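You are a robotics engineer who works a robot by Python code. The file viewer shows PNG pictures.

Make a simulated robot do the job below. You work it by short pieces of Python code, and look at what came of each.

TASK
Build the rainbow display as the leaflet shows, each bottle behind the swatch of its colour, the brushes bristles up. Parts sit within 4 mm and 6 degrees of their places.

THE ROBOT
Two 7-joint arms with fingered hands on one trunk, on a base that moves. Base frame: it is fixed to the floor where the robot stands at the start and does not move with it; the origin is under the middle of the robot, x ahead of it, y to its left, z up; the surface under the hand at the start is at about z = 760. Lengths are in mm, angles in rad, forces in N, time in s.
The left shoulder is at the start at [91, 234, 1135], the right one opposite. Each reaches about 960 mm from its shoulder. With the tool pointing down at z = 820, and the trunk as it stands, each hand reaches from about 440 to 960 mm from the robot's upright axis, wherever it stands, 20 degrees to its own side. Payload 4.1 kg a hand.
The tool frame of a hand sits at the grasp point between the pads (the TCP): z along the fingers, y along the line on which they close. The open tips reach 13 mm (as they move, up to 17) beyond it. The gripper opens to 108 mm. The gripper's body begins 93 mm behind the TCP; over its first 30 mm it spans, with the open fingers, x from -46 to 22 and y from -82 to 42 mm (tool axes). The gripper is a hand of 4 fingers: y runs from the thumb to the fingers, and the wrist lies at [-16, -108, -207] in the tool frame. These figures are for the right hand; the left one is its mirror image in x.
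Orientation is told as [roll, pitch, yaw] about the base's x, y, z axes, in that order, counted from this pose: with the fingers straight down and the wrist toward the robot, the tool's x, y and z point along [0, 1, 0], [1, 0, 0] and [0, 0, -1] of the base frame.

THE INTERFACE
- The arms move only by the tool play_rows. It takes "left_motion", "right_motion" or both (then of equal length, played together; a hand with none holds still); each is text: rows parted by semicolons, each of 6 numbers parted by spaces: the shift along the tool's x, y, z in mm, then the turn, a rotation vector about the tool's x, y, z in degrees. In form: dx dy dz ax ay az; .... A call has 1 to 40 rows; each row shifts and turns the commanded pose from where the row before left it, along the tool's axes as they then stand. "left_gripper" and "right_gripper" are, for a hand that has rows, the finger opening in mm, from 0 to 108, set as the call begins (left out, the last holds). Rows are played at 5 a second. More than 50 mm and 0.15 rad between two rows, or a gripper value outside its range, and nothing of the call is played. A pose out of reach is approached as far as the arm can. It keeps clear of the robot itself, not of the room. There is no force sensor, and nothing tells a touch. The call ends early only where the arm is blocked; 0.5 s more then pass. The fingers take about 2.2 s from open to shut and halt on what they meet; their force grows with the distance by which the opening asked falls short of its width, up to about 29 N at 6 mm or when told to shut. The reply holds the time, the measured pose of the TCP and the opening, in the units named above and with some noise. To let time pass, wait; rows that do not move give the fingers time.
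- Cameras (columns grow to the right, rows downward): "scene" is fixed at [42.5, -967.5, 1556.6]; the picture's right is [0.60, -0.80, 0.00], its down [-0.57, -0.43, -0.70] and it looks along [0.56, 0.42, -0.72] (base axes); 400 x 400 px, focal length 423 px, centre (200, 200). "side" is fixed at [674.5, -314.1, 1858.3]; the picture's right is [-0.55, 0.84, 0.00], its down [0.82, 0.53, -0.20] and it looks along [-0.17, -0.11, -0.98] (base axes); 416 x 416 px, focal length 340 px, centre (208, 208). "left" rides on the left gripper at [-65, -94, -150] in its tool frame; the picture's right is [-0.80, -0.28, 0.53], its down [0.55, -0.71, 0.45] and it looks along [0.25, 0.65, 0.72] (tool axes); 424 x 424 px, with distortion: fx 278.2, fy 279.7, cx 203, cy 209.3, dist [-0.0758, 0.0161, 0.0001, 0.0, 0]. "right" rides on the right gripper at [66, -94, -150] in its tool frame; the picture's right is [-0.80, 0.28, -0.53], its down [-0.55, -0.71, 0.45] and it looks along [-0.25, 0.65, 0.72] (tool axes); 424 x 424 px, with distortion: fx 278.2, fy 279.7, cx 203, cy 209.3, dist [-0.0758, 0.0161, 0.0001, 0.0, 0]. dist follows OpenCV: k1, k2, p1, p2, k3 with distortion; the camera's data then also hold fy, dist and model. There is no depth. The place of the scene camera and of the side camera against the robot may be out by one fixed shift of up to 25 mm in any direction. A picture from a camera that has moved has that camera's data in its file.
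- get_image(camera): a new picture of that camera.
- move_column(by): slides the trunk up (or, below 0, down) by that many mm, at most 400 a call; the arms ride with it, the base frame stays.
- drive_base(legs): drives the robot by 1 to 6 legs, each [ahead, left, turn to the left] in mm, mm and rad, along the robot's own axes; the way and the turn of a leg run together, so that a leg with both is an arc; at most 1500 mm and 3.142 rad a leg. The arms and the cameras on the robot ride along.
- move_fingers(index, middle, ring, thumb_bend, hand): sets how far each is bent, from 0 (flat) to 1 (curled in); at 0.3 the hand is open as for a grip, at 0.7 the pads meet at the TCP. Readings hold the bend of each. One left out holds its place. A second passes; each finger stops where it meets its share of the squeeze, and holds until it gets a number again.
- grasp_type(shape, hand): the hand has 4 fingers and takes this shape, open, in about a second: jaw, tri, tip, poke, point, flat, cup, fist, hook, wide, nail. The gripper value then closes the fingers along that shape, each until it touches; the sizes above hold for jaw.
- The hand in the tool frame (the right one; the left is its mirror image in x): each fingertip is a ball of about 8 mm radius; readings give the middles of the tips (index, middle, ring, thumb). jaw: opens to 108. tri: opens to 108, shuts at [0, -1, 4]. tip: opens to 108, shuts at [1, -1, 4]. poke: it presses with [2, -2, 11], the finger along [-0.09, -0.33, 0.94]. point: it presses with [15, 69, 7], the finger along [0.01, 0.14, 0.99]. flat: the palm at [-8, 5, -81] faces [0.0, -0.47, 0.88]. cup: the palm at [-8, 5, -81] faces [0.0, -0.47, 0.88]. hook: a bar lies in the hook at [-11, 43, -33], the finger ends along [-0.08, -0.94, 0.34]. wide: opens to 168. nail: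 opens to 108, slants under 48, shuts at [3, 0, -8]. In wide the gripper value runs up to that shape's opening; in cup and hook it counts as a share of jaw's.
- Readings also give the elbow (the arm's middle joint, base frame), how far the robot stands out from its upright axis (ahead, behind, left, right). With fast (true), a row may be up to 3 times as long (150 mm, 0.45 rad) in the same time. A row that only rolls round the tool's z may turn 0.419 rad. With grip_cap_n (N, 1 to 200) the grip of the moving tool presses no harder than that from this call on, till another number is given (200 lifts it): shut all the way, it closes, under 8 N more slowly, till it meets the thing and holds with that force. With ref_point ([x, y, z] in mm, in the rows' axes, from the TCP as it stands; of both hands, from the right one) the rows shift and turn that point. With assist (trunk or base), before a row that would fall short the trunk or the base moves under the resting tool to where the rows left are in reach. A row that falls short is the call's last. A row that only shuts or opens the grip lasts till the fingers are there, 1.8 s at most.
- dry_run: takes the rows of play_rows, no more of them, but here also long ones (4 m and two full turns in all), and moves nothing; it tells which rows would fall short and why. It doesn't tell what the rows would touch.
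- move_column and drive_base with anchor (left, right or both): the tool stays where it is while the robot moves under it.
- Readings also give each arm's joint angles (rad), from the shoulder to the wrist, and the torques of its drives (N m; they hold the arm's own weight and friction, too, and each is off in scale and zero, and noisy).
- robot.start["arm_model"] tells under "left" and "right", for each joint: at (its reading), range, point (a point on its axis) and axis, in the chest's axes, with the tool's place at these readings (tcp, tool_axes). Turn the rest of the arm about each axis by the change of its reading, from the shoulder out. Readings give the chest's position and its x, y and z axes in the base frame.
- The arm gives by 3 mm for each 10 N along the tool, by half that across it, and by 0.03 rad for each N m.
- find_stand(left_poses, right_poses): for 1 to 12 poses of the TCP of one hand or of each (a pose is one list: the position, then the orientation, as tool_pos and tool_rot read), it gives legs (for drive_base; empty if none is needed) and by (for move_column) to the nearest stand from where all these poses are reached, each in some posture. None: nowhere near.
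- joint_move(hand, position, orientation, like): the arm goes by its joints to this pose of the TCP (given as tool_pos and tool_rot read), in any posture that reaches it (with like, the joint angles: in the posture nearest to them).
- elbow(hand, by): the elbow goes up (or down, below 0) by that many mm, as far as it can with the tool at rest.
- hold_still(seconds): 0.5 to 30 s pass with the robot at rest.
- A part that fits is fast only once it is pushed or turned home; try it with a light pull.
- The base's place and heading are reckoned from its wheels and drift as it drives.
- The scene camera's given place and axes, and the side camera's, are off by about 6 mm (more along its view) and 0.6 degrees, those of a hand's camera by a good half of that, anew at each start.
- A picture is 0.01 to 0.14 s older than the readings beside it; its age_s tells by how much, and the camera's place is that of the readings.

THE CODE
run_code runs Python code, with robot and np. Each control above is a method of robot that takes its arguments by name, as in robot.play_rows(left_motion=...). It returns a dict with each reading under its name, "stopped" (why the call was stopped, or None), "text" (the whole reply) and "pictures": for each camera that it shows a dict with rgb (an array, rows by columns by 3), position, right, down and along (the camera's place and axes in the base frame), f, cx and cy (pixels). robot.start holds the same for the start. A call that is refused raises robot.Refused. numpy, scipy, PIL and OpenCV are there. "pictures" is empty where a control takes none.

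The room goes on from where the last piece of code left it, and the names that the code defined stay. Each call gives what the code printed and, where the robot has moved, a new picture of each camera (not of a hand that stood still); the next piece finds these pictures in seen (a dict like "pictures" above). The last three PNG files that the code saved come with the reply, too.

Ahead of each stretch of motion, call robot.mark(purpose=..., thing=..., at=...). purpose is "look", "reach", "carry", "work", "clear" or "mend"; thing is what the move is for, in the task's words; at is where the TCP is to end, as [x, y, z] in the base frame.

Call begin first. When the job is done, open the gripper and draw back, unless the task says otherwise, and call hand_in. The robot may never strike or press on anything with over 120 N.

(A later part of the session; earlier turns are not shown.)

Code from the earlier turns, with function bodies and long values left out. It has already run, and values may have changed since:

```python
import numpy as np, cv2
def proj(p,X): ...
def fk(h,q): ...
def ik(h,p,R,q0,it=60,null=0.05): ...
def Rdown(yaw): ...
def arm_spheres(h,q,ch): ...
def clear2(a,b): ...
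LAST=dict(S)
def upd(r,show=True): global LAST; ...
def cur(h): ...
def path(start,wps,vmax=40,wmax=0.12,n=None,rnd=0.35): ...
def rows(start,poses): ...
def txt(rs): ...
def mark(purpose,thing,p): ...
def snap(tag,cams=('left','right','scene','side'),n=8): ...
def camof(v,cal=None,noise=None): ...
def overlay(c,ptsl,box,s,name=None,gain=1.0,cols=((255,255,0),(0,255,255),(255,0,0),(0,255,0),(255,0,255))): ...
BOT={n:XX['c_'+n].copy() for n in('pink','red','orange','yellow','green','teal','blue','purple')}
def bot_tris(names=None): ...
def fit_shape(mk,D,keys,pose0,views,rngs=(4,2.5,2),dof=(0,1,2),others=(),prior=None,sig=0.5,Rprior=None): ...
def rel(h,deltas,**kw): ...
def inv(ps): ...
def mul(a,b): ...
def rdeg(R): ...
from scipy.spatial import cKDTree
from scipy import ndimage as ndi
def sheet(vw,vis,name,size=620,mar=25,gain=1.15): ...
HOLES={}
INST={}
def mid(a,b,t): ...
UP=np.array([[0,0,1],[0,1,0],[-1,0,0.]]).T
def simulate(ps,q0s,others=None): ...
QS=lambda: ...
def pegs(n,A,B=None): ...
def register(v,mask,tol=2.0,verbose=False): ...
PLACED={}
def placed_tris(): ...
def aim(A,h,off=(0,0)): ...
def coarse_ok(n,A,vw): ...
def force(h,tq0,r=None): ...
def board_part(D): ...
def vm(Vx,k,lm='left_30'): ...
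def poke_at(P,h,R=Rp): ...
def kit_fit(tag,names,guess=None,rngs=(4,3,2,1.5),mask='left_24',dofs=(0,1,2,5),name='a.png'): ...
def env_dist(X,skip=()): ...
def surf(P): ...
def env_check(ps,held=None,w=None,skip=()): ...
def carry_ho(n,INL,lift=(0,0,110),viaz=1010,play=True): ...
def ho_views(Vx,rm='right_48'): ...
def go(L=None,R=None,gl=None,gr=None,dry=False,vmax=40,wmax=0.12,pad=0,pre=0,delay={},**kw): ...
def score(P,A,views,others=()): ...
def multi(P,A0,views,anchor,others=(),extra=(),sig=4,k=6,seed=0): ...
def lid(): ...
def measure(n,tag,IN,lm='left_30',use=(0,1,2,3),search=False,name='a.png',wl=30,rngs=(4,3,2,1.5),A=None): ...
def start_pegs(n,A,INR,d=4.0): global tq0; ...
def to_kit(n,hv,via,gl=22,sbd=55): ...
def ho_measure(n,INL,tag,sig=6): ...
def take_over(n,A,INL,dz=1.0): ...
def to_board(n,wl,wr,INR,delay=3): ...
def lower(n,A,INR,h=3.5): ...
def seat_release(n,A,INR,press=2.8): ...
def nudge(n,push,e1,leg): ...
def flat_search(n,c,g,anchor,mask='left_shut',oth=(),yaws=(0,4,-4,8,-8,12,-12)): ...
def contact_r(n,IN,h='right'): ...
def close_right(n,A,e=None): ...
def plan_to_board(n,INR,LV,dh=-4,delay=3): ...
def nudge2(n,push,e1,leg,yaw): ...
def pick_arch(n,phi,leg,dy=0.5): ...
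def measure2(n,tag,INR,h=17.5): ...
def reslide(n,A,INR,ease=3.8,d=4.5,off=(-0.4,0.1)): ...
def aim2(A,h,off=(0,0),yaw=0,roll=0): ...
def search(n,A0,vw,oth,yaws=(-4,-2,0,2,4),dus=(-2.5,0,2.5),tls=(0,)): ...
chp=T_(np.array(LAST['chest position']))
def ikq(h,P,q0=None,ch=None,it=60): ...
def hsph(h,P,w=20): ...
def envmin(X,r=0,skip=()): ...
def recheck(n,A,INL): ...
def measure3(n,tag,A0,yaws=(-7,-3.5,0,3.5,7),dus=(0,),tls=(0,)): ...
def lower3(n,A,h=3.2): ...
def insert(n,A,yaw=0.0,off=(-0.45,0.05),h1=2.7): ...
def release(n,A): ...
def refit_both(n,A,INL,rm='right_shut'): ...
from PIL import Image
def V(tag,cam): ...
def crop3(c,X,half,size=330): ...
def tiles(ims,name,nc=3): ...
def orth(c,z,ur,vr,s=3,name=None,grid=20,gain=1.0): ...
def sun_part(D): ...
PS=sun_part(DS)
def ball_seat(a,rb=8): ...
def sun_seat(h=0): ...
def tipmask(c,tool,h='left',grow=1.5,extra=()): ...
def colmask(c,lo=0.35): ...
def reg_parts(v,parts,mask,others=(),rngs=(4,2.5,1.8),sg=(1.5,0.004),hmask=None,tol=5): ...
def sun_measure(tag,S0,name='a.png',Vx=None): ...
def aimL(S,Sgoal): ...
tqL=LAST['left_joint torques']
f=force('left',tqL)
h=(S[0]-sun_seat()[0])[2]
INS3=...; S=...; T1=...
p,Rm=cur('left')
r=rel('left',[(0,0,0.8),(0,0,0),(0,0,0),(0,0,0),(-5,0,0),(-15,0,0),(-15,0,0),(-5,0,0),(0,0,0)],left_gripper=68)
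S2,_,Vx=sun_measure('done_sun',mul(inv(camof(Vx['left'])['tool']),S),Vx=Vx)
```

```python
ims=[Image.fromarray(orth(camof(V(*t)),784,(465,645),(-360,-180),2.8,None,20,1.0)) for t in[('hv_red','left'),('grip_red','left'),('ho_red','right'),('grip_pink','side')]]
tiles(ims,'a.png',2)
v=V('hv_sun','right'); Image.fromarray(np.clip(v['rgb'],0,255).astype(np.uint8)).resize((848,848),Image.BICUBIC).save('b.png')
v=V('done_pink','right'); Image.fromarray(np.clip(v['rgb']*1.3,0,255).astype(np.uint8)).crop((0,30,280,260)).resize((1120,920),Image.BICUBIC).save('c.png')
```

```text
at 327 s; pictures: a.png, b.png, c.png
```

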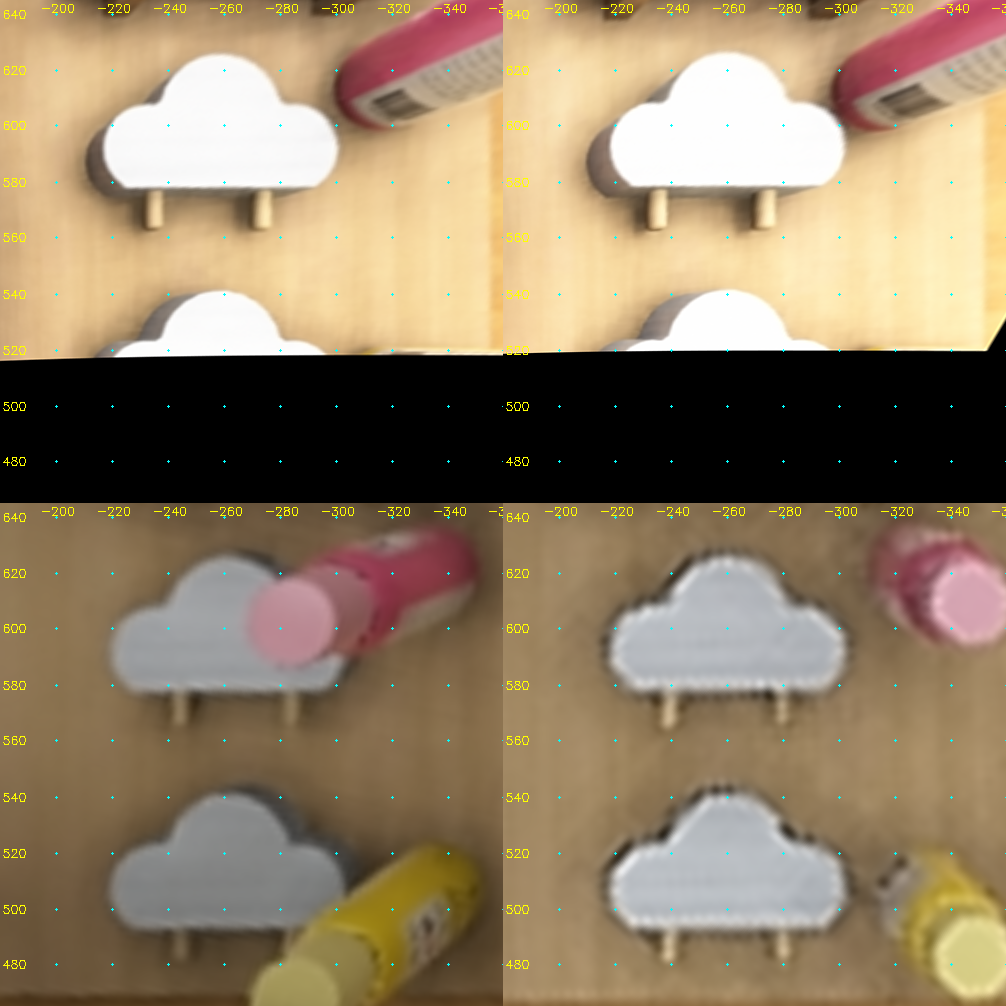

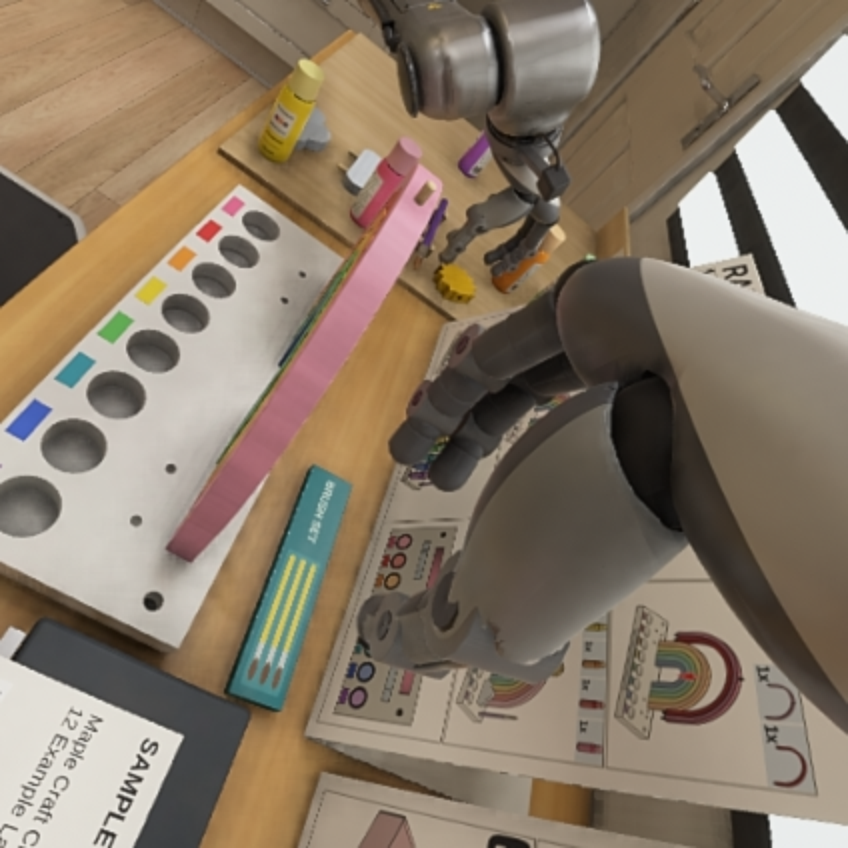

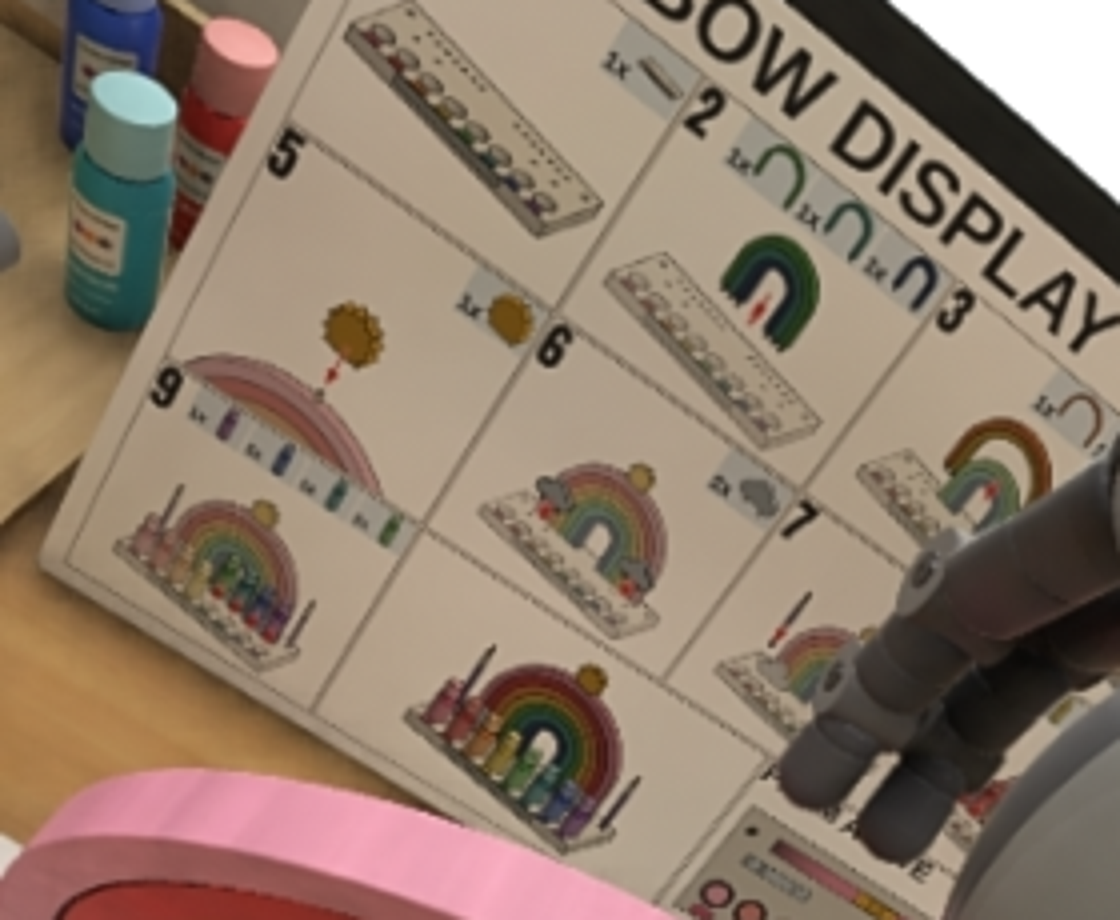

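```python
def cloud_part(D):
    c1=np.array([D['h1'],D['y1']]); c2=np.array([D['h2'],0]); r1,r2=D['r1'],D['r2']; d=np.linalg.norm(c1-c2); a=(r2**2-r1**2+d*d)/(2*d); h=np.sqrt(r2**2-a*a); e=(c1-c2)/d
    N=c2+e*a+np.array([e[1],-e[0]])*h; a2=np.arctan2(*(N-c2)[::-1]); a1=np.arctan2(*(N-c1)[::-1]); a0=np.arccos(-D['h1']/r1)
    top=[c2+r2*np.array([np.cos(t),np.sin(t)]) for t in np.linspace(0,a2,9)]; sd=[c1+r1*np.array([np.cos(t),np.sin(t)]) for t in np.linspace(a1,a0,14)[1:]]
    half=np.array(top+sd); o=np.vstack([half,(half*[1,-1])[:0:-1]])
    return dict(o=o,t=D['t'],cyl=[((0,s*D['py'],0),(-D['pl'],s*D['py'],0),D['pr']) for s in(1,-1)])
DC=dict(h1=14,y1=26,r1=16,h2=27,r2=21,t=14.5,py=20,pl=13.8,pr=3.0)
def bmask(c): 
    m=np.zeros(c['rgb'].shape[:2],bool)
    return m
vs=[(camof(V(*t)),None) for t in[('hv_red','left'),('grip_red','left'),('ho_red','right'),('ho_pink','right'),('grip_pink','side'),('grip_pink','scene')]]
for c,m in vs[2:]: c['wt']=0.3
ob=bot_tris(['pink','yellow'])
C1,DC,vis=fit_shape(cloud_part,DC,['h1','y1','r1','h2','r2','t','py','pl','pr'],(np.array([578.3,-259.5,777.0]),np.eye(3)),vs,rngs=(3,2,1.5,1.2),dof=(0,1,2,5),others=ob)
print(C1[0],rdeg(C1[1]),{k:round(float(x),2) for k,x in DC.items()}); sheet(vs[:4],vis[:4],'a.png',size=480,mar=8)
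PC=cloud_part(DC)
C2,_,vis=fit_shape(lambda D:PC,{},[],(C1[0]+[-85,0,0],C1[1]),vs,rngs=(3,2,1.5,1.2),dof=(0,1,5),others=ob); print(C2[0],rdeg(C2[1]))
print(HOLES)
```

```text
fit n [121, 128, 90, 85, 129, 121] med 0.09 sd [0.15 0.3  0.34 0.32 0.26 0.48 0.36 0.84 0.65 0.41 0.16 0.15 0.11]
[ 578.19 -259.73  777.98] [0.   0.   0.32] {'h1': 14.1, 'y1': 26.1, 'r1': 15.86, 'h2': 25.38, 'r2': 22.3, 't': 12.43, 'py': 19.77, 'pl': 13.61, 'pr': 2.64}
  fit n [30, 32, 92, 91, 125, 100] med 0.07 sd [0.12 0.23 0.56]
[ 493.79 -259.86  777.98] [0.   0.   0.23]
{'hL0': (0, 131.5, 3.3), 'hR0': (0, -131.5, 3.3), 'hL1': (0, 115.25, 3.3), 'hR1': (0, -115.25, 3.3), 'hL2': (0, 99, 3.3), 'hR2': (0, -99, 3.3), 'hL3': (0, 82.75, 3.3), 'hR3': (0, -82.75, 3.3), 'hL4': (0, 66.5, 3.3), 'hR4': (0, -66.5, 3.3), 'hL5': (0, 50.25, 3.3), 'hR5': (0, -50.25, 3.3), 'hL6': (0, 34, 3.3), 'hR6': (0, -34, 3.3), 'cL0': (-32, 132.5, 3.3), 'cL1': (-32, 92.5, 3.3), 'cR1': (-32, -92.5, 3.3), 'cR0': (-32, -132.5, 3.3), 'bL': (0, 168.5, 5.5), 'bR': (0, -168.5, 5.5)}
at 327 s; pictures: a.png
```

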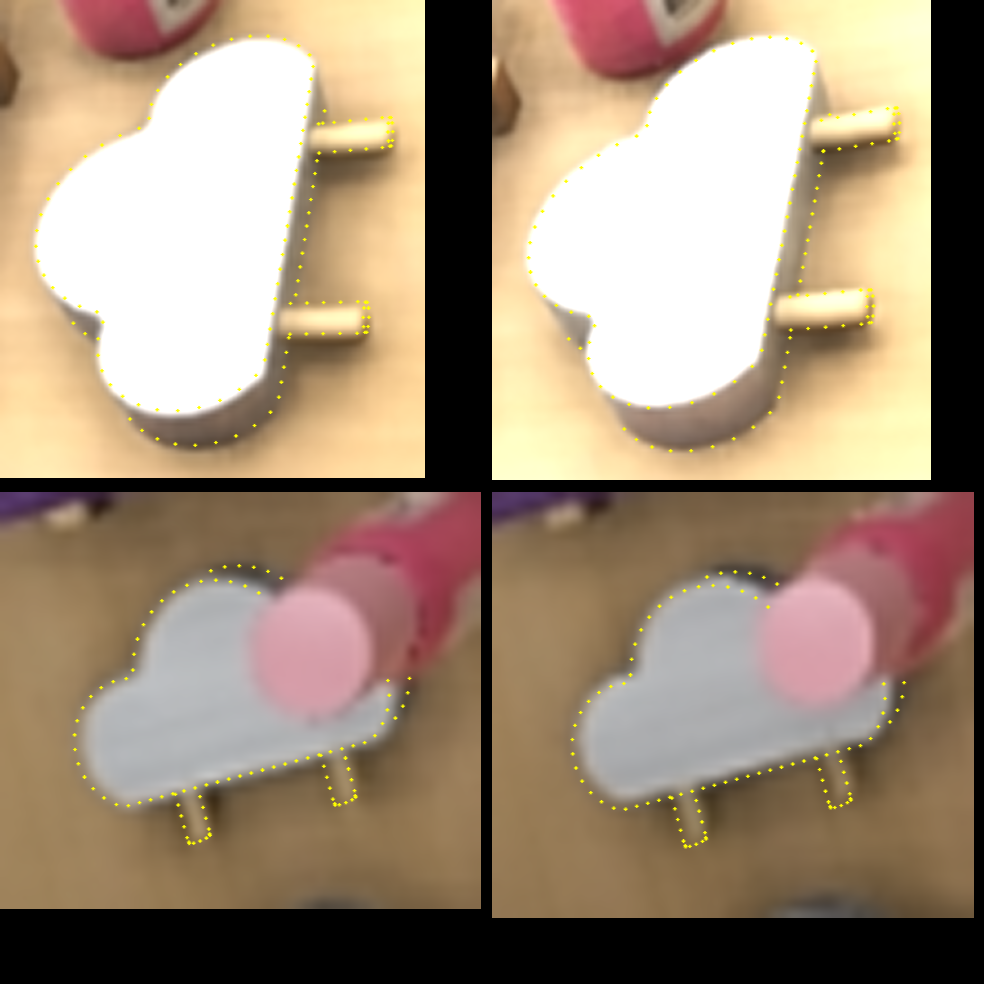

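```python
def hand2(h,w,shape='tri'):
    s=1 if h=='right' else -1; y=8+w/2; k=w/108
    xi=9 if shape=='tri' else 1+8*k; xt=1-8*k
    def fing(x,y,xb): return [((x,y,4),(x,y+6-7*k,-14),8,10),((x,y+6-7*k,-14),((x+xb)/2,28+26*k,-42),10,11),(((x+xb)/2,28+26*k,-42),(xb,26,-80),11,13)]
    curl=lambda x:[((x,26,-80),(x,32,-40),13,11),((x,32,-40),(x,5,-35),11,10),((x,5,-35),(x+8,-7,-60),10,8)]
    C=fing(xi,y,12)+(fing(-10,y,-12) if shape=='tri' else curl(-13))+curl(-37)
    C+=[((xt,-y,3),(xt+1,-y-6+5*k,-16),8,10),((xt+1,-y-6+5*k,-16),(3,-32-20*k,-42),10,12),((3,-32-20*k,-42),(4,-36,-90),13,20),
        ((-13,0,-105),(-16,-70,-160),36,38),((-16,-85,-177),(-16,-108,-207),45,55),((66,-94,-150),(68,-104,-162),20,22),((66,-100,-160),(10,-85,-175),10,10)]
    P=[];Rr=[]
    for a,b,r0,r1 in C:
        a=np.array(a,float);b=np.array(b,float);n=max(2,int(np.linalg.norm(b-a)/min(r0,r1)*2)+1)
        for t in np.linspace(0,1,n): P.append((a+(b-a)*t)*[s,1,1]);Rr.append(r0+(r1-r0)*t)
    return np.array(P),np.array(Rr)
def hand_outline(c,tool,S_):
    Sx,r=S_; m=np.zeros(tuple(np.array(c['rgb'].shape[:2])*4),np.uint8); Xw=Sx@tool[1].T+tool[0]; d=(Xw-c['position'])@c['along']; uv=proj(c,Xw)
    for a,rr,z,X in zip(uv,r,d,Xw):
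        if z>rr+15 and z>0.55*np.linalg.norm(X-c['position']): cv2.circle(m,(int(a[0]*4),int(a[1]*4)),int(rr*c['f']/z*4),1,-1)
    return (np.argwhere((m>0)&~ndi.binary_erosion(m>0))[::3,::-1]+.5)/4
ims=[]
for tag,cam,w in(('done_sun','scene',68),('done_sun','side',68),('done_sun','right',68),('hv_sun','right',56),('hv_red','scene',30),('done_sun','left',68)):
    c=camof(V(tag,cam)); tl=camof(V(tag,'left'))['tool']; X=tl[0]+tl[1]@[0,-25,-85]; uv=proj(c,X[None])[0]; h=150*c['f']/np.linalg.norm(X-c['position'])
    if cam=='left': uv=np.array([140,250]); h=140
    ims.append(Image.fromarray(overlay(c,[hand_outline(c,tl,hand2('left',w))],(uv[0]-h,uv[1]-h,uv[0]+h,uv[1]+h),500/(2*h),None,1.2)).crop((0,0,500,500)))
tiles(ims,'a.png',3)
```

```text
Traceback (most recent call last):
  File "code166", line 21, in <module>
    c=camof(V(tag,cam)); tl=camof(V(tag,'left'))['tool']; X=tl[0]+tl[1]@[0,-25,-85]; uv=proj(c,X[None])[0]; h=150*c['f']/np.linalg.norm(X-c['position'])
            ~^^^^^^^^^
  File "code148", line 3, in V
    def V(tag,cam): return [v for v in VIEWS if v['tag']==tag and v['cam']==cam][-1]
                           ~~~~~~~~~~~~~~~~~~~~~~~~~~~~~~~~~~~~~~~~~~~~~~~~~~~~~^^^^
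IndexError: list index out of range
at 327 s; pictures: none, as the robot has not moved
```

```python
ims=[]
for tag,cam,w in(('done_sun','scene',68),('done_sun','side',68),('done_sun','right',68),('hv_sun','right',56),('hv_sun','scene',56),('done_sun','left',68)):
    c=camof(V(tag,cam)); tl=camof(V(tag,'left'))['tool']; X=tl[0]+tl[1]@[0,-25,-85]; uv=proj(c,X[None])[0]; h=150*c['f']/np.linalg.norm(X-c['position'])
    if cam=='left': uv=np.array([140,250]); h=140
    ims.append(Image.fromarray(overlay(c,[hand_outline(c,tl,hand2('left',w))],(uv[0]-h,uv[1]-h,uv[0]+h,uv[1]+h),500/(2*h),None,1.2)).crop((0,0,500,500)))
tiles(ims,'a.png',3)
```

```text
at 327 s; pictures: a.png
```

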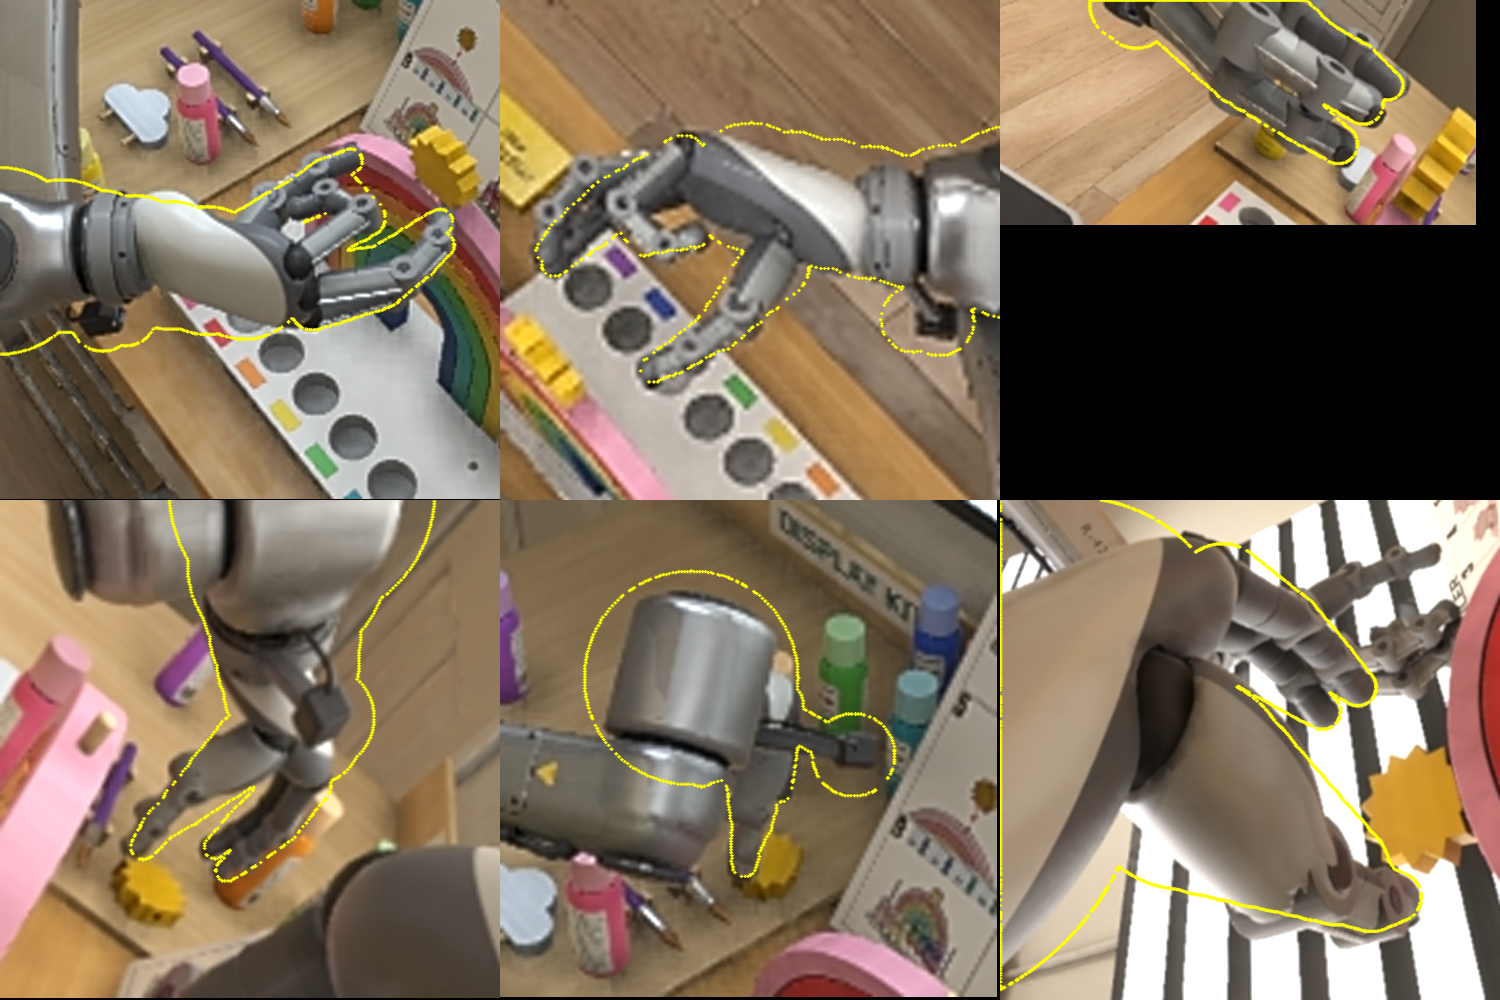

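```python
ZT=769.7; DC2=dict(DC); DC2.update(t=14.2,pr=2.9,py=20,pl=13.7); PC=cloud_part(DC2)
CL={1:(np.array([578.2,-259.7,ZT+7.1]),C1[1]),2:(np.array([493.8,-259.9,ZT+7.1]),C2[1])}
def cloud_seat(side,h=0): return mul(INST['board']['ps'],(np.array([-32,side*112.5,h]),UP))
def cloud_grasp(h,al,tips=None,xb=8.0,dz=1.6):
    bn=np.array([37.2,-27.3,dz]); th=np.arcsin((14.1-xb)/23.3); bl=np.array([xb,26.1+23.3*np.cos(th),dz])
    f,t=(bn,bl) if h=='left' else (bl,bn); s=1 if h=='right' else -1
    d=(f-t)/np.linalg.norm(f-t); up=np.cross(d,[0,0,1]); up*=np.sign(up[0]); z=-np.cos(np.radians(al))*np.array([0,0,1])-np.sin(np.radians(al))*up
    R=np.c_[np.cross(d,z),d,z]
    ti,tt=(np.array([s*5.9,41,4.]),np.array([-s*3.9,-41,2.7])) if tips is None else (np.array(tips[0]),np.array(tips[3]))
    e=(ti-tt)/np.linalg.norm(ti-tt); ez=np.array([0,0,1.])-e*e[2]; ez/=np.linalg.norm(ez); R=R@np.c_[np.cross(e,ez),e,ez].T
    return (f+t)/2-R@(ti+tt)/2,R
def floor_clear(X,r):
    B=INST['board']['ps'][0]; onb=(X[:,0]>B[0]-125.5-r)&(X[:,0]<B[0]+25+r)&(abs(X[:,1]-B[1])<186+r)
    return X[:,2]-r-np.where(onb,788,np.where(X[:,1]>-380,769.7,766))
for h in('left','right'):
  for al in(25,35,45):
    g=cloud_grasp(h,al); So,ro=hand2(h,78,'tip'); far=np.abs(So[:,2]-3)>9; out=[]
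    for k in(1,2):
        G=mul(CL[k],g); X=So@G[1].T+G[0]; q,e_,mg=ikq(h,G,np.radians([20,45,-35,115,60,-60,-20]) if h=='left' else None)
        out.append(('pick',k,envmin(X,ro),'floor',round(floor_clear(X,ro)[far].min()),'ik',round(e_),round(np.degrees(mg))))
    for sd in(1,-1):
        G=mul(cloud_seat(sd),g); X=So@G[1].T+G[0]; q,e_,mg=ikq(h,G)
        out.append(('place',sd,envmin(X,ro),'floor',round(floor_clear(X,ro)[far].min()),'ik',round(e_),round(np.degrees(mg)),np.round(np.degrees(q)).tolist(),'wrist',np.round(G[0]+G[1]@[16 if h=='left' else -16,-108,-207]).tolist()))
    print(h,al); [print('   ',o) for o in out]
```

```text
left 25
    ('pick', 1, ('b_pink', 11), 'floor', 8, 'ik', 0, 39)
    ('pick', 2, ('b_yellow', 23), 'floor', 8, 'ik', 0, 24)
    ('place', 1, ('p_green', 18), 'floor', -14, 'ik', 0, 45, [34.0, 22.0, -87.0, 93.0, -69.0, -46.0, 60.0], 'wrist', [413.0, -355.0, 856.0])
    ('place', -1, ('p_teal', 16), 'floor', -15, 'ik', 0, 12, [42.0, -11.0, -89.0, 57.0, -64.0, -47.0, 63.0], 'wrist', [412.0, -580.0, 856.0])
left 35
    ('pick', 1, ('b_pink', 11), 'floor', 7, 'ik', 0, 47)
    ('pick', 2, ('b_yellow', 23), 'floor', 7, 'ik', 0, 30)
    ('place', 1, ('b_yellow', 0), 'floor', 1, 'ik', 0, 47, [37.0, 25.0, -87.0, 97.0, -57.0, -41.0, 58.0], 'wrist', [432.0, -344.0, 885.0])
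    ('place', -1, ('p_teal', 16), 'floor', 1, 'ik', 0, 15, [45.0, -8.0, -89.0, 64.0, -51.0, -42.0, 60.0], 'wrist', [431.0, -569.0, 885.0])
left 45
    ('pick', 1, ('b_purple', -1), 'floor', -1, 'ik', 0, 41)
    ('pick', 2, ('b_yellow', 23), 'floor', -1, 'ik', 0, 38)
    ('place', 1, ('b_yellow', -6), 'floor', 2, 'ik', 0, 43, [42.0, 28.0, -89.0, 101.0, -44.0, -37.0, 58.0], 'wrist', [456.0, -334.0, 911.0])
    ('place', -1, ('p_yellow', 15), 'floor', 2, 'ik', 0, 18, [49.0, -5.0, -90.0, 69.0, -37.0, -38.0, 58.0], 'wrist', [455.0, -559.0, 911.0])
right 25
    ('pick', 1, ('b_pink', 9), 'floor', 8, 'ik', 0, 33)
    ('pick', 2, ('b_pink', 18), 'floor', 8, 'ik', 0, 40)
    ('place', 1, ('p_green', 17), 'floor', 1, 'ik', 0, 20, [6.0, 42.0, -57.0, 124.0, -18.0, -42.0, -34.0], 'wrist', [412.0, -565.0, 937.0])
    ('place', -1, ('p_teal', 16), 'floor', 1, 'ik', 0, 24, [-12.0, 63.0, -31.0, 120.0, 8.0, -12.0, -49.0], 'wrist', [411.0, -790.0, 937.0])
right 35
    ('pick', 1, ('b_pink', 11), 'floor', 7, 'ik', 0, 26)
    ('pick', 2, ('b_pink', 12), 'floor', 7, 'ik', 0, 35)
    ('place', 1, ('p_green', 17), 'floor', 3, 'ik', 0, 16, [14.0, 45.0, -61.0, 128.0, -8.0, -53.0, -28.0], 'wrist', [431.0, -554.0, 966.0])
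    ('place', -1, ('p_teal', 16), 'floor', 3, 'ik', 0, 21, [-5.0, 70.0, -38.0, 123.0, 10.0, -20.0, -38.0], 'wrist', [430.0, -779.0, 966.0])
right 45
    ('pick', 1, ('b_orange', 6), 'floor', -1, 'ik', 16, 4)
    ('pick', 2, ('b_pink', 13), 'floor', -1, 'ik', 0, 30)
    ('place', 1, ('p_pink', 16), 'floor', 5, 'ik', 0, 14, [23.0, 46.0, -65.0, 130.0, 3.0, -61.0, -21.0], 'wrist', [455.0, -544.0, 992.0])
    ('place', -1, ('p_yellow', 15), 'floor', 5, 'ik', 0, 18, [5.0, 75.0, -46.0, 126.0, 19.0, -27.0, -32.0], 'wrist', [454.0, -769.0, 991.0])
at 327 s; pictures: none, as the robot has not moved
```

```python
def check(ps,held=None,w={'left':60,'right':60},shape={'left':'tri','right':'tip'},skip=(),q0=None):
    for h in ps:
        if not len(ps[h]): continue
        So,ro=hand2(h,w[h],shape[h]); q=np.array((q0 or QS())[h]); H=[];Ar=[];He=[];F=[]
        for i,(p,R) in enumerate(ps[h]):
            X=So@R.T+p; H.append(envmin(X,ro,skip)[::-1]+(i,)); F.append((round(floor_clear(X,ro).min()),i))
            q=ik(h,p-chp,R,q,it=12,null=0.01)[0]; Xa,ra=arm_spheres(h,q,chp); Ar.append(envmin(Xa[-14:],ra[-14:]+8,skip)[::-1]+(i,))
            if held and held[0]==h:
                A_=mul((p,R),held[2]); He.append(envmin(surf(held[1])@A_[1].T+A_[0],0,skip)[::-1]+(i,))
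        print(' ',h,'hand',min(H),'floor',min(F),'arm',min(Ar),'held',min(He) if He else None,'q',np.round(np.degrees(q)))
AL=30
gC=cloud_grasp('right',AL,xb=9.5); G=mul(CL[1],gC); print(G[0],G[1])
hv=(G[0]+[6,4,42],G[1]); pr=cur('right'); pl=cur('left')
LP=(np.array([690,-50,1010.]),Rdown(-25))
m1=mid(pl,LP,0.35); m1=(np.array([560,-440,1040.]),m1[1]); m2=mid(pl,LP,0.75); m2=(np.array([630,-210,1030.]),m2[1])
wl=[m1,m2,LP]
wr=[(np.array([590,-745,1030.]),mid(pr,G,0.2)[1]),(np.array([530,-560,1010.]),mid(pr,G,0.5)[1]),(np.array([560,-330,950.]),mid(pr,G,0.9)[1]),(G[0]+[8,10,120],G[1]),(*hv,22)]
ps=go(L=wl,R=wr,dry=True,vmax=45); simulate(ps,QS()); check(ps,w={'left':68,'right':80})
ps=go(R=wr+[(*G,10)],dry=True,vmax=45); check(ps,w={'left':68,'right':76})
```

```text
[ 603.93 -248.03  780.8 ] [[-0.85 -0.24 -0.47]
 [-0.19  0.97 -0.16]
 [ 0.5  -0.05 -0.87]]
20 rows; every row is in reach
arm-arm clearance [100, 84, 80, 67, 49, 32, 20, 16, 11, 2, -7, -8, -2, 4, 14, 41, 80, 114, 137, 144]
  left hand (25, 'p_sun', 1) floor (140, 0) arm (148, 'b_yellow', 0) held None q [ 44.  78. -44. 124.  65. -59.  35.]
  right hand (14, 'b_pink', 18) floor (42, 19) arm (41, 'p_sun', 13) held None q [ 66.  10. -65.  63. 108. -79. -37.]
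25 rows; every row is in reach
  right hand (11, 'b_pink', 23) floor (0, 24) arm (32, 'p_pink', 23) held None q [ 63.   8. -66.  59. 106. -78. -41.]
at 327 s; pictures: scene, side
```

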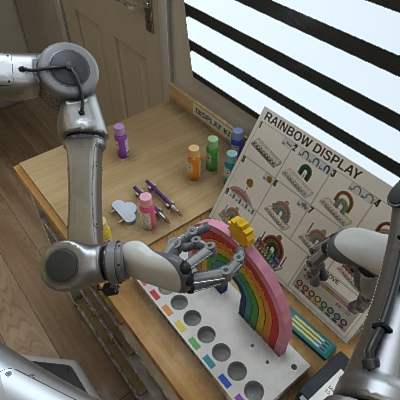

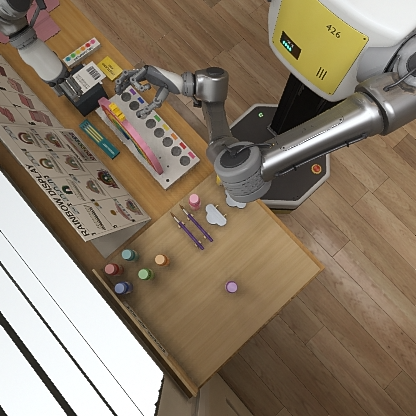

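```python
def arm2(h,q,ch,sg=1):
    p,R,P,A=fk(h,q); s=1 if h=='right' else -1; wr=p+R@np.array([-16*s,-108,-207]); el=P[3]; f=(wr-el); L=np.linalg.norm(f); f/=L; a6=A[5]*sg; a4=A[3]
    C=[(P[1],el,58,58),(el-a4*50,el+a4*50,58,58),(el,el+f*120,55,48),(el+f*120+a6*10,wr+a6*55,46,44),(wr+a6*60,wr-a6*10,46,46)]
    X=[];Rr=[]
    for a,b,r0,r1 in C:
        n=max(2,int(np.linalg.norm(b-a)/20)+1)
        for t in np.linspace(0,1,n): X.append(a+(b-a)*t+ch); Rr.append(r0+(r1-r0)*t)
    return np.array(X),np.array(Rr)
Vx=snap('armchk'); I_=(np.zeros(3),np.eye(3)); ims=[]
for cam in('scene','side'):
    c=camof(Vx[cam]); L_=[]
    for h in('left','right'):
        q=np.array(LAST[h+'_joint angles']); p,R,P,A=fk(h,q); wr=p+R@np.array([-16*(1 if h=='right' else -1),-108,-207])+chp
        L_.append((hand_outline(c,I_,arm2(h,q,chp)),proj(c,wr+A[5]*np.linspace(0,100,11)[:,None])))
    ims.append(Image.fromarray(overlay(c,[np.vstack([a for a,b in L_]),np.vstack([b for a,b in L_])],(0,0,400,400),1.9,None,1.1)))
tiles(ims,'a.png',2)
```

```text
at 327 s; pictures: a.png
```

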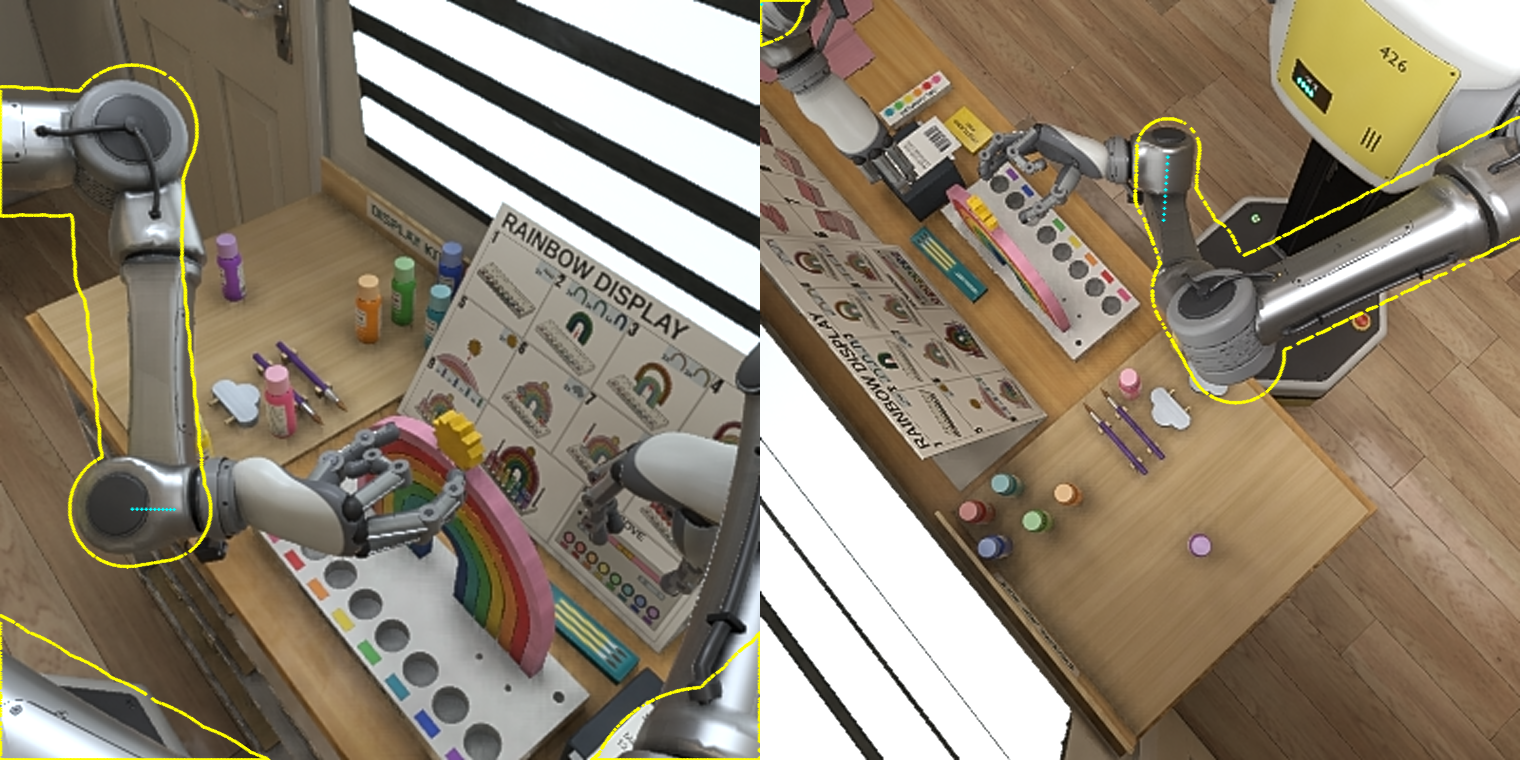

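```python
for h in('left','right'):
    q=np.array(LAST[h+'_joint angles']); p,R,P,A=fk(h,q); wr=p+R@np.array([-16*(1 if h=='right' else -1),-108,-207]); B=np.c_[A[4],A[5],np.cross(A[4],A[5])]
    print(h,'joint pts in forearm axes (a5,a6,n)',[np.round((P[i]-wr)@B).tolist() for i in(3,4,5,6)],'a4 in it',np.round(A[3]@B,2))
def arm2(h,q,ch,sg=1):
    p,R,P,A=fk(h,q); s=1 if h=='right' else -1; wr=p+R@np.array([-16*s,-108,-207]); el=P[3]; f=(wr-el); L=np.linalg.norm(f); f/=L; a6=A[5]*sg; a4=A[3]
    C=[(P[1],el,55,55),(el-a4*55,el+a4*55,55,55),(el,el+f*130,50,48),(el+f*130+a6*25,wr+a6*60,44,38),(wr+a6*62,wr-a6*5,42,42)]
    X=[];Rr=[]
    for a,b,r0,r1 in C:
        n=max(2,int(np.linalg.norm(b-a)/20)+1)
        for t in np.linspace(0,1,n): X.append(a+(b-a)*t+ch); Rr.append(r0+(r1-r0)*t)
    return np.array(X),np.array(Rr)
ims=[]
for tag,ql,qr in(('seat_pink',[57,34,-50,102,81,-71,-23],[45,73,-54,141,40,-82,80]),('ho_red',[53,14,-50,123,35,-60,-26],[72,71,-40,111,99,-91,109])):
  for cam in('scene','side'):
    c=camof(V(tag,cam)); L_=[hand_outline(c,I_,arm2(h,np.radians(q),chp)) for h,q in(('left',ql),('right',qr))]
    ims.append(Image.fromarray(overlay(c,L_,(0,0,400,400),1.4,None,1.1)))
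tiles(ims,'a.png',2)
```

```text
left joint pts in forearm axes (a5,a6,n) [[330.0, 51.0, 28.0], [225.0, 65.0, 0.0], [0.0, -0.0, 0.0], [2.0, -0.0, -55.0]] a4 in it [-0.    0.89  0.46]
right joint pts in forearm axes (a5,a6,n) [[-330.0, -92.0, 16.0], [-224.0, -65.0, -0.0], [0.0, 0.0, -0.0], [11.0, 0.0, 54.0]] a4 in it [ 0.   -0.52 -0.86]
at 327 s; pictures: a.png
```

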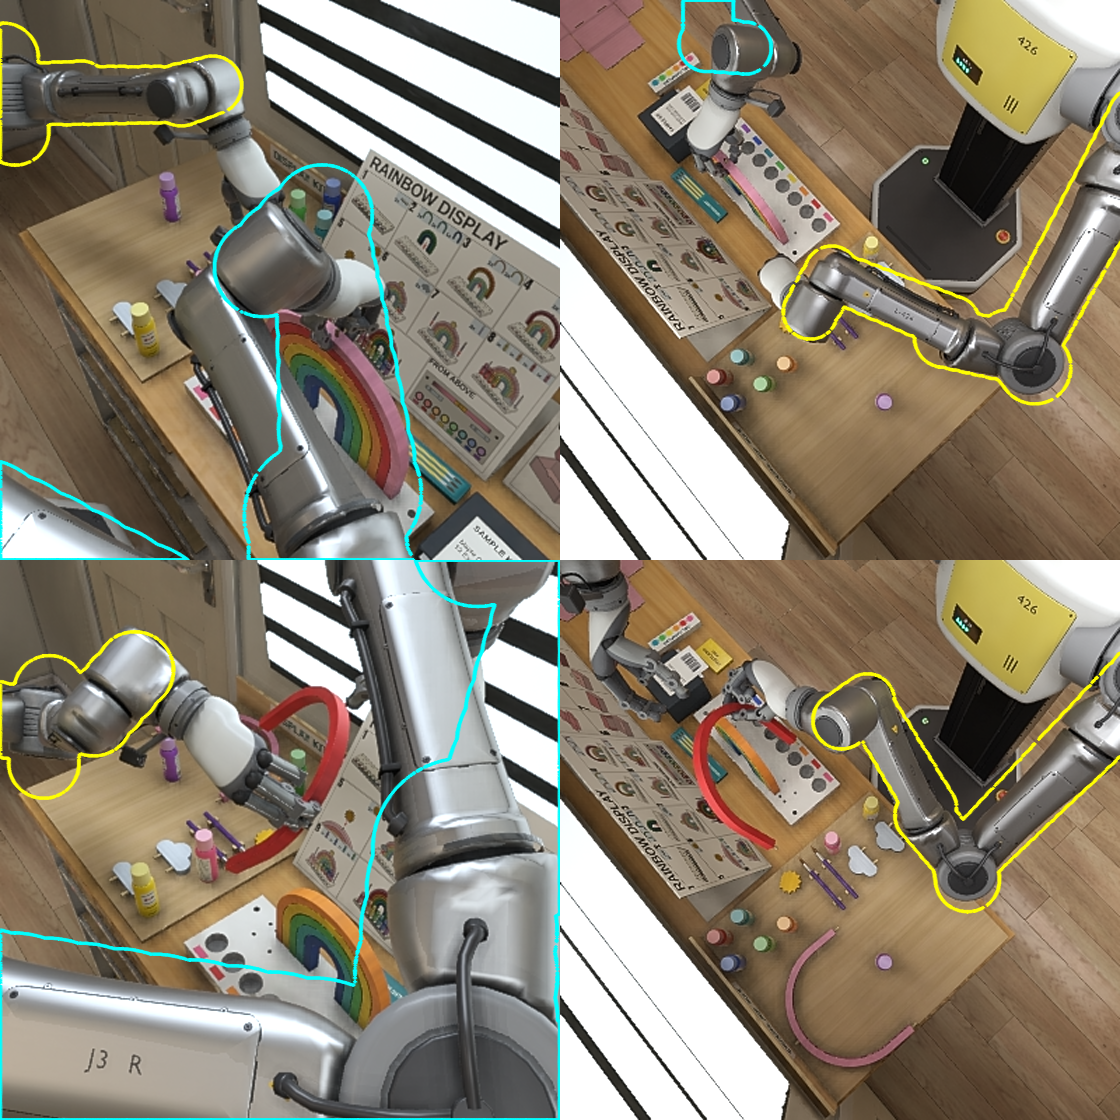

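```python
def arm2(h,q,ch):
    p,R,P,A=fk(h,q); s=1 if h=='right' else -1; wr=p+R@np.array([-16*s,-108,-207]); a6=-s*A[5]; a5=-s*A[4]; a4=A[3]; fe=wr+a6*65; e0=P[4]+a5*105; el=P[3]
    C=[(P[1],el,55,55),(el-a4*50,el+a4*50,55,55),(e0,P[4],52,48),(P[4],fe,44,40),(wr+a6*64,wr-a6*5,42,44)]
    X=[];Rr=[]
    for a,b,r0,r1 in C:
        n=max(2,int(np.linalg.norm(b-a)/20)+1)
        for t in np.linspace(0,1,n): X.append(a+(b-a)*t+ch); Rr.append(r0+(r1-r0)*t)
    return np.array(X),np.array(Rr)
def swivel(h,P_,q0,ch=None,n=14,step=0.12):
    ch=chp if ch is None else ch; out=[]
    for sg in(-1,1):
        q=ik(h,P_[0]-ch,P_[1],q0,null=0.0)[0]; prev=None
        for i in range(n):
            pp,RR,P,A=fk(h,q); J=np.vstack([np.cross(A,pp-P).T/300,A.T]); v=np.linalg.svd(J)[2][-1]
            v=v*(sg*np.sign(v[2]) if prev is None else np.sign(v@prev)); prev=v
            q,e_,mg=ik(h,P_[0]-ch,P_[1],q+v*step*1.5,it=10,null=0)
            if e_>1 or mg<0.02: break
            out.append((sg*(i+1),q.copy()))
    return [q for i,q in sorted(out,key=lambda t:t[0])]
for k in(1,2):
  for al in(25,30):
    G=mul(CL[k],cloud_grasp('right',al,xb=9.5)); print('cloud',k,al)
    for q in swivel('right',G,np.radians([63,8,-66,59,106,-78,-41]))[::2]:
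        print('   ',np.round(np.degrees(q)),'elbow',np.round(fk('right',q)[2][3]+chp),envmin(*arm2('right',q,chp)))
```

```text
cloud 1 25
    [  87.    8. -110.   58.  158.  -54.  -63.] elbow [ 550. -516. 1183.] ('b_orange', 83)
    [  82.   11. -100.   61.  143.  -55.  -55.] elbow [ 551. -542. 1160.] ('p_sun', 68)
    [ 76.  12. -90.  64. 129. -59. -48.] elbow [ 546. -563. 1129.] ('p_sun', 52)
    [ 69.  13. -79.  66. 115. -65. -42.] elbow [ 535. -578. 1092.] ('p_sun', 29)
    [ 59.  10. -61.  67.  97. -77. -38.] elbow [ 506. -578. 1033.] ('p_pink', 29)
    [ 53.   5. -49.  67.  85. -86. -38.] elbow [ 482. -562.  999.] ('p_pink', 35)
    [ 48.  -1. -37.  66.  72. -95. -40.] elbow [ 457. -535.  974.] ('p_pink', 52)
    [  45.   -8.  -26.   65.   60. -102.  -44.] elbow [ 434. -501.  960.] ('b_pink', 73)
    [  43.  -15.  -14.   62.   47. -108.  -49.] elbow [ 416. -465.  959.] ('b_yellow', 55)
    [  44.  -21.   -3.   60.   33. -112.  -56.] elbow [ 403. -431.  967.] ('b_yellow', 47)
cloud 1 30
    [  86.    4. -111.   49.  162.  -62.  -63.] elbow [ 542. -494. 1168.] ('b_orange', 67)
    [  81.    7. -100.   52.  147.  -63.  -56.] elbow [ 545. -519. 1149.] ('b_orange', 66)
    [ 76.   9. -89.  55. 133. -66. -50.] elbow [ 541. -540. 1123.] ('p_sun', 62)
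    [ 70.   9. -78.  58. 119. -71. -45.] elbow [ 532. -554. 1090.] ('p_sun', 38)
    [ 60.   6. -60.  59.  99. -81. -40.] elbow [ 507. -555. 1038.] ('p_pink', 34)
    [ 55.   2. -48.  59.  87. -89. -39.] elbow [ 486. -541. 1008.] ('p_pink', 39)
    [ 51.  -3. -35.  58.  74. -97. -41.] elbow [ 464. -517.  987.] ('p_pink', 54)
    [  48.   -9.  -23.   57.   61. -104.  -45.] elbow [ 444. -487.  977.] ('b_orange', 66)
    [  47.  -15.  -11.   54.   47. -109.  -50.] elbow [ 429. -455.  977.] ('b_yellow', 60)
    [  48.  -21.    1.   52.   33. -112.  -56.] elbow [ 420. -426.  987.] ('b_yellow', 55)
cloud 2 25
    [  93.   11. -115.   80.  163.  -36.  -60.] elbow [ 556. -525. 1225.] ('b_pink', 49)
    [  88.   14. -109.   84.  147.  -37.  -50.] elbow [ 559. -553. 1203.] ('b_pink', 49)
    [  82.   17. -102.   86.  133.  -40.  -40.] elbow [ 557. -582. 1173.] ('b_pink', 50)
    [ 75.  19. -93.  88. 119. -46. -32.] elbow [ 549. -607. 1134.] ('p_sun', 46)
    [ 67.  19. -83.  89. 107. -55. -27.] elbow [ 532. -626. 1086.] ('p_sun', 20)
    [ 54.  16. -67.  89.  92. -70. -24.] elbow [ 491. -629. 1010.] ('p_pink', 42)
    [ 46.  11. -56.  89.  82. -82. -24.] elbow [ 456. -612.  965.] ('b_pink', 50)
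    [ 39.   5. -45.  88.  73. -93. -27.] elbow [ 419. -582.  930.] ('b_pink', 50)
    [  33.   -3.  -36.   87.   62. -103.  -31.] elbow [ 383. -541.  908.] ('b_pink', 50)
    [  29.  -12.  -26.   85.   50. -111.  -38.] elbow [ 353. -494.  901.] ('b_yellow', 43)
cloud 2 30
    [  90.   10. -113.   75.  160.  -43.  -57.] elbow [ 555. -526. 1205.] ('b_pink', 43)
    [  85.   13. -105.   79.  146.  -45.  -47.] elbow [ 556. -555. 1180.] ('b_pink', 44)
    [ 78.  16. -97.  81. 131. -49. -39.] elbow [ 552. -583. 1146.] ('b_pink', 44)
    [ 71.  17. -87.  83. 118. -55. -32.] elbow [ 540. -604. 1105.] ('p_sun', 27)
    [ 63.  17. -76.  84. 106. -64. -27.] elbow [ 520. -616. 1057.] ('p_sun', 22)
    [ 50.  12. -60.  84.  91. -79. -25.] elbow [ 476. -608.  988.] ('b_pink', 44)
    [ 43.   6. -49.  84.  80. -90. -25.] elbow [ 441. -585.  949.] ('b_pink', 44)
    [  37.   -1.  -39.   83.   70. -101.  -28.] elbow [ 406. -550.  923.] ('b_pink', 44)
    [  33.   -9.  -29.   81.   58. -109.  -33.] elbow [ 375. -507.  911.] ('b_pink', 44)
at 327 s; pictures: none, as the robot has not moved
```

```python
def check(ps,held=None,w={'left':60,'right':60},shape={'left':'tri','right':'tip'},skip=(),q0=None,worst=False):
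    Q={}
    for h in ps:
        if not len(ps[h]): continue
        So,ro=hand2(h,w[h],shape[h]); q=np.array((q0 or QS())[h]); H=[];Ar=[];He=[];F=[];Wo=[]; Q[h]=[]
        for i,(p,R) in enumerate(ps[h]):
            X=So@R.T+p; H.append(envmin(X,ro,skip)[::-1]+(i,)); F.append((round(floor_clear(X,ro).min()),i))
            q=ik(h,p-chp,R,q,it=12,null=0.01)[0]; Xa,ra=arm2(h,q,chp); Ar.append(envmin(Xa,ra,skip)[::-1]+(i,)); F.append((round(floor_clear(Xa,ra).min()),'arm',i)); Q[h].append((np.vstack([X,Xa]),np.r_[ro,ra]))
            if worst and i%2==len(ps[h])%2-1+(len(ps[h])%2==0)*2: Wo.append(min(envmin(*arm2(h,qq,chp),skip)[1] for qq in swivel(h,(p,R),q,n=7)+[q]))
            if held and held[0]==h:
                A_=mul((p,R),held[2]); He.append(envmin(surf(held[1])@A_[1].T+A_[0],0,skip)[::-1]+(i,))
        print(' ',h,'hand',min(H),'floor',min(F,key=lambda t:t[0]),'arm',min(Ar),'held',min(He) if He else None,'q',np.round(np.degrees(q)),Wo if worst else '')
    for h in('left','right'):
        if h not in Q:
            So,ro=hand2(h,w[h],shape[h]); p,R=cur(h); Xa,ra=arm2(h,np.array(QS()[h]),chp); Q[h]=[(np.vstack([So@R.T+p,Xa]),np.r_[ro,ra])]
    N=max(len(v) for v in Q.values()); print('  arm-arm',[round(clear2(Q['left'][min(i,len(Q['left'])-1)],Q['right'][min(i,len(Q['right'])-1)])) for i in range(N)])
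def envmin(X,r=0,skip=()):
    d=env_dist(X,skip); k=min(d,key=lambda k:(d[k]-r).min()); return k,round((d[k]-r).min())
_SURF={}
def env_dist(X,skip=()):
    d={}
    for n_,b in BOT.items():
        if n_ in skip: continue
        dr=np.hypot(X[:,0]-b[0],X[:,1]-b[1])-17; dz=X[:,2]-b[2]
        d['b_'+n_]=np.where(dz>0,np.hypot(np.maximum(dr,0),dz),dr)
    e=np.array([148,261.]);L=np.linalg.norm(e);e/=L; q=np.c_[X[:,0]-755,X[:,2]-766]; t=np.clip(q@e,0,L)
    d['leaflet']=np.hypot(np.linalg.norm(q-t[:,None]*e,axis=1),np.maximum(X[:,1]+394,0))
    bx=np.maximum(np.abs(X-[590,-885,800])-[75,70,45],0); d['printer']=np.linalg.norm(bx,axis=1)
    for n_,(P,ps) in PLACED.items():
        if n_ in skip: continue
        key=(n_,tuple(np.round(ps[0],1)))
        if key not in _SURF: _SURF[key]=cKDTree(surf(P)@ps[1].T+ps[0])
        d['p_'+n_]=_SURF[key].query(X)[0]
    return d
AL=28; gC=cloud_grasp('right',AL,xb=9.5); G=mul(CL[1],gC); hv=(G[0]+[6,4,42],G[1])
wr=[(np.array([585,-740,1030.]),mid(pr,G,0.15)[1]),(np.array([505,-540,1020.]),mid(pr,G,0.35)[1]),(np.array([525,-310,975.]),mid(pr,G,0.75)[1]),(G[0]+[0,14,125],G[1]),(*hv,22)]
ps=go(L=wl,R=wr,dry=True,vmax=45); 
psl=go(L=wl,dry=True,vmax=45); print(len(psl['left']))
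def go2(L,R,dl,**kw):
    "both hands, each at its own pace; the right starts dl rows later (left later if dl<0)"
    st={h:cur(h) for h in('left','right')}; vm=kw.pop('vmax',45); wm=kw.pop('wmax',0.13); dry=kw.pop('dry',False); pad=kw.pop('pad',1); gl=kw.pop('gl',None); gr=kw.pop('gr',None)
    ps={'left':[st['left']]*max(-dl,0)+path(st['left'],L,vm,wm),'right':[st['right']]*max(dl,0)+path(st['right'],R,vm,wm)}; N=max(len(v) for v in ps.values()); a={}
    for h in ps:
        ps[h]=ps[h]+[ps[h][-1]]*(N-len(ps[h])); a[h+'_motion']=txt(rows(st[h],ps[h])+[np.zeros(6)]*pad)
    if dry:
        r=robot.dry_run(**a); print(N,'rows;',r['text'].split('\n')[0] if 'every row is in reach' in r['text'] else r['text']); return ps
    if gl is not None:a['left_gripper']=gl
    if gr is not None:a['right_gripper']=gr
    r=upd(robot.play_rows(**a,**kw))
    for h in ps: print(h,'at',cur(h)[0],'err',cur(h)[0]-ps[h][-1][0],'w',r[h+'_width'],'q',np.round(np.degrees(r[h+'_joint angles'])),'t',r['t'])
    return r
ps=go2(wl,wr,5,dry=True); check(ps,w={'left':68,'right':90},worst=True)
```

```text
21 rows; every row is in reach
17 rows; every row is in reach
17
26 rows; every row is in reach
  left hand (25, 'p_sun', 0) floor (143, 0) arm (117, 'b_yellow', 0) held None q [ 48.  80. -49. 125.  66. -56.  36.] [55, 88, 120, 212, 242, 253, 288, 298, 298, 298, 298, 298, 298]
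  right hand (10, 'b_pink', 24) floor (42, 25) arm (26, 'p_sun', 23) held None q [ 66.  11. -65.  66. 106. -77. -36.] [150, 150, 152, 182, 175, 139, 103, 87, 49, 21, 25, 26, 26]
  arm-arm [96, 120, 153, 182, 189, 207, 237, 275, 292, 300, 309, 319, 318, 322, 320, 289, 246, 207, 182, 157, 125, 114, 120, 130, 140, 143]
at 327 s; pictures: scene, side
```

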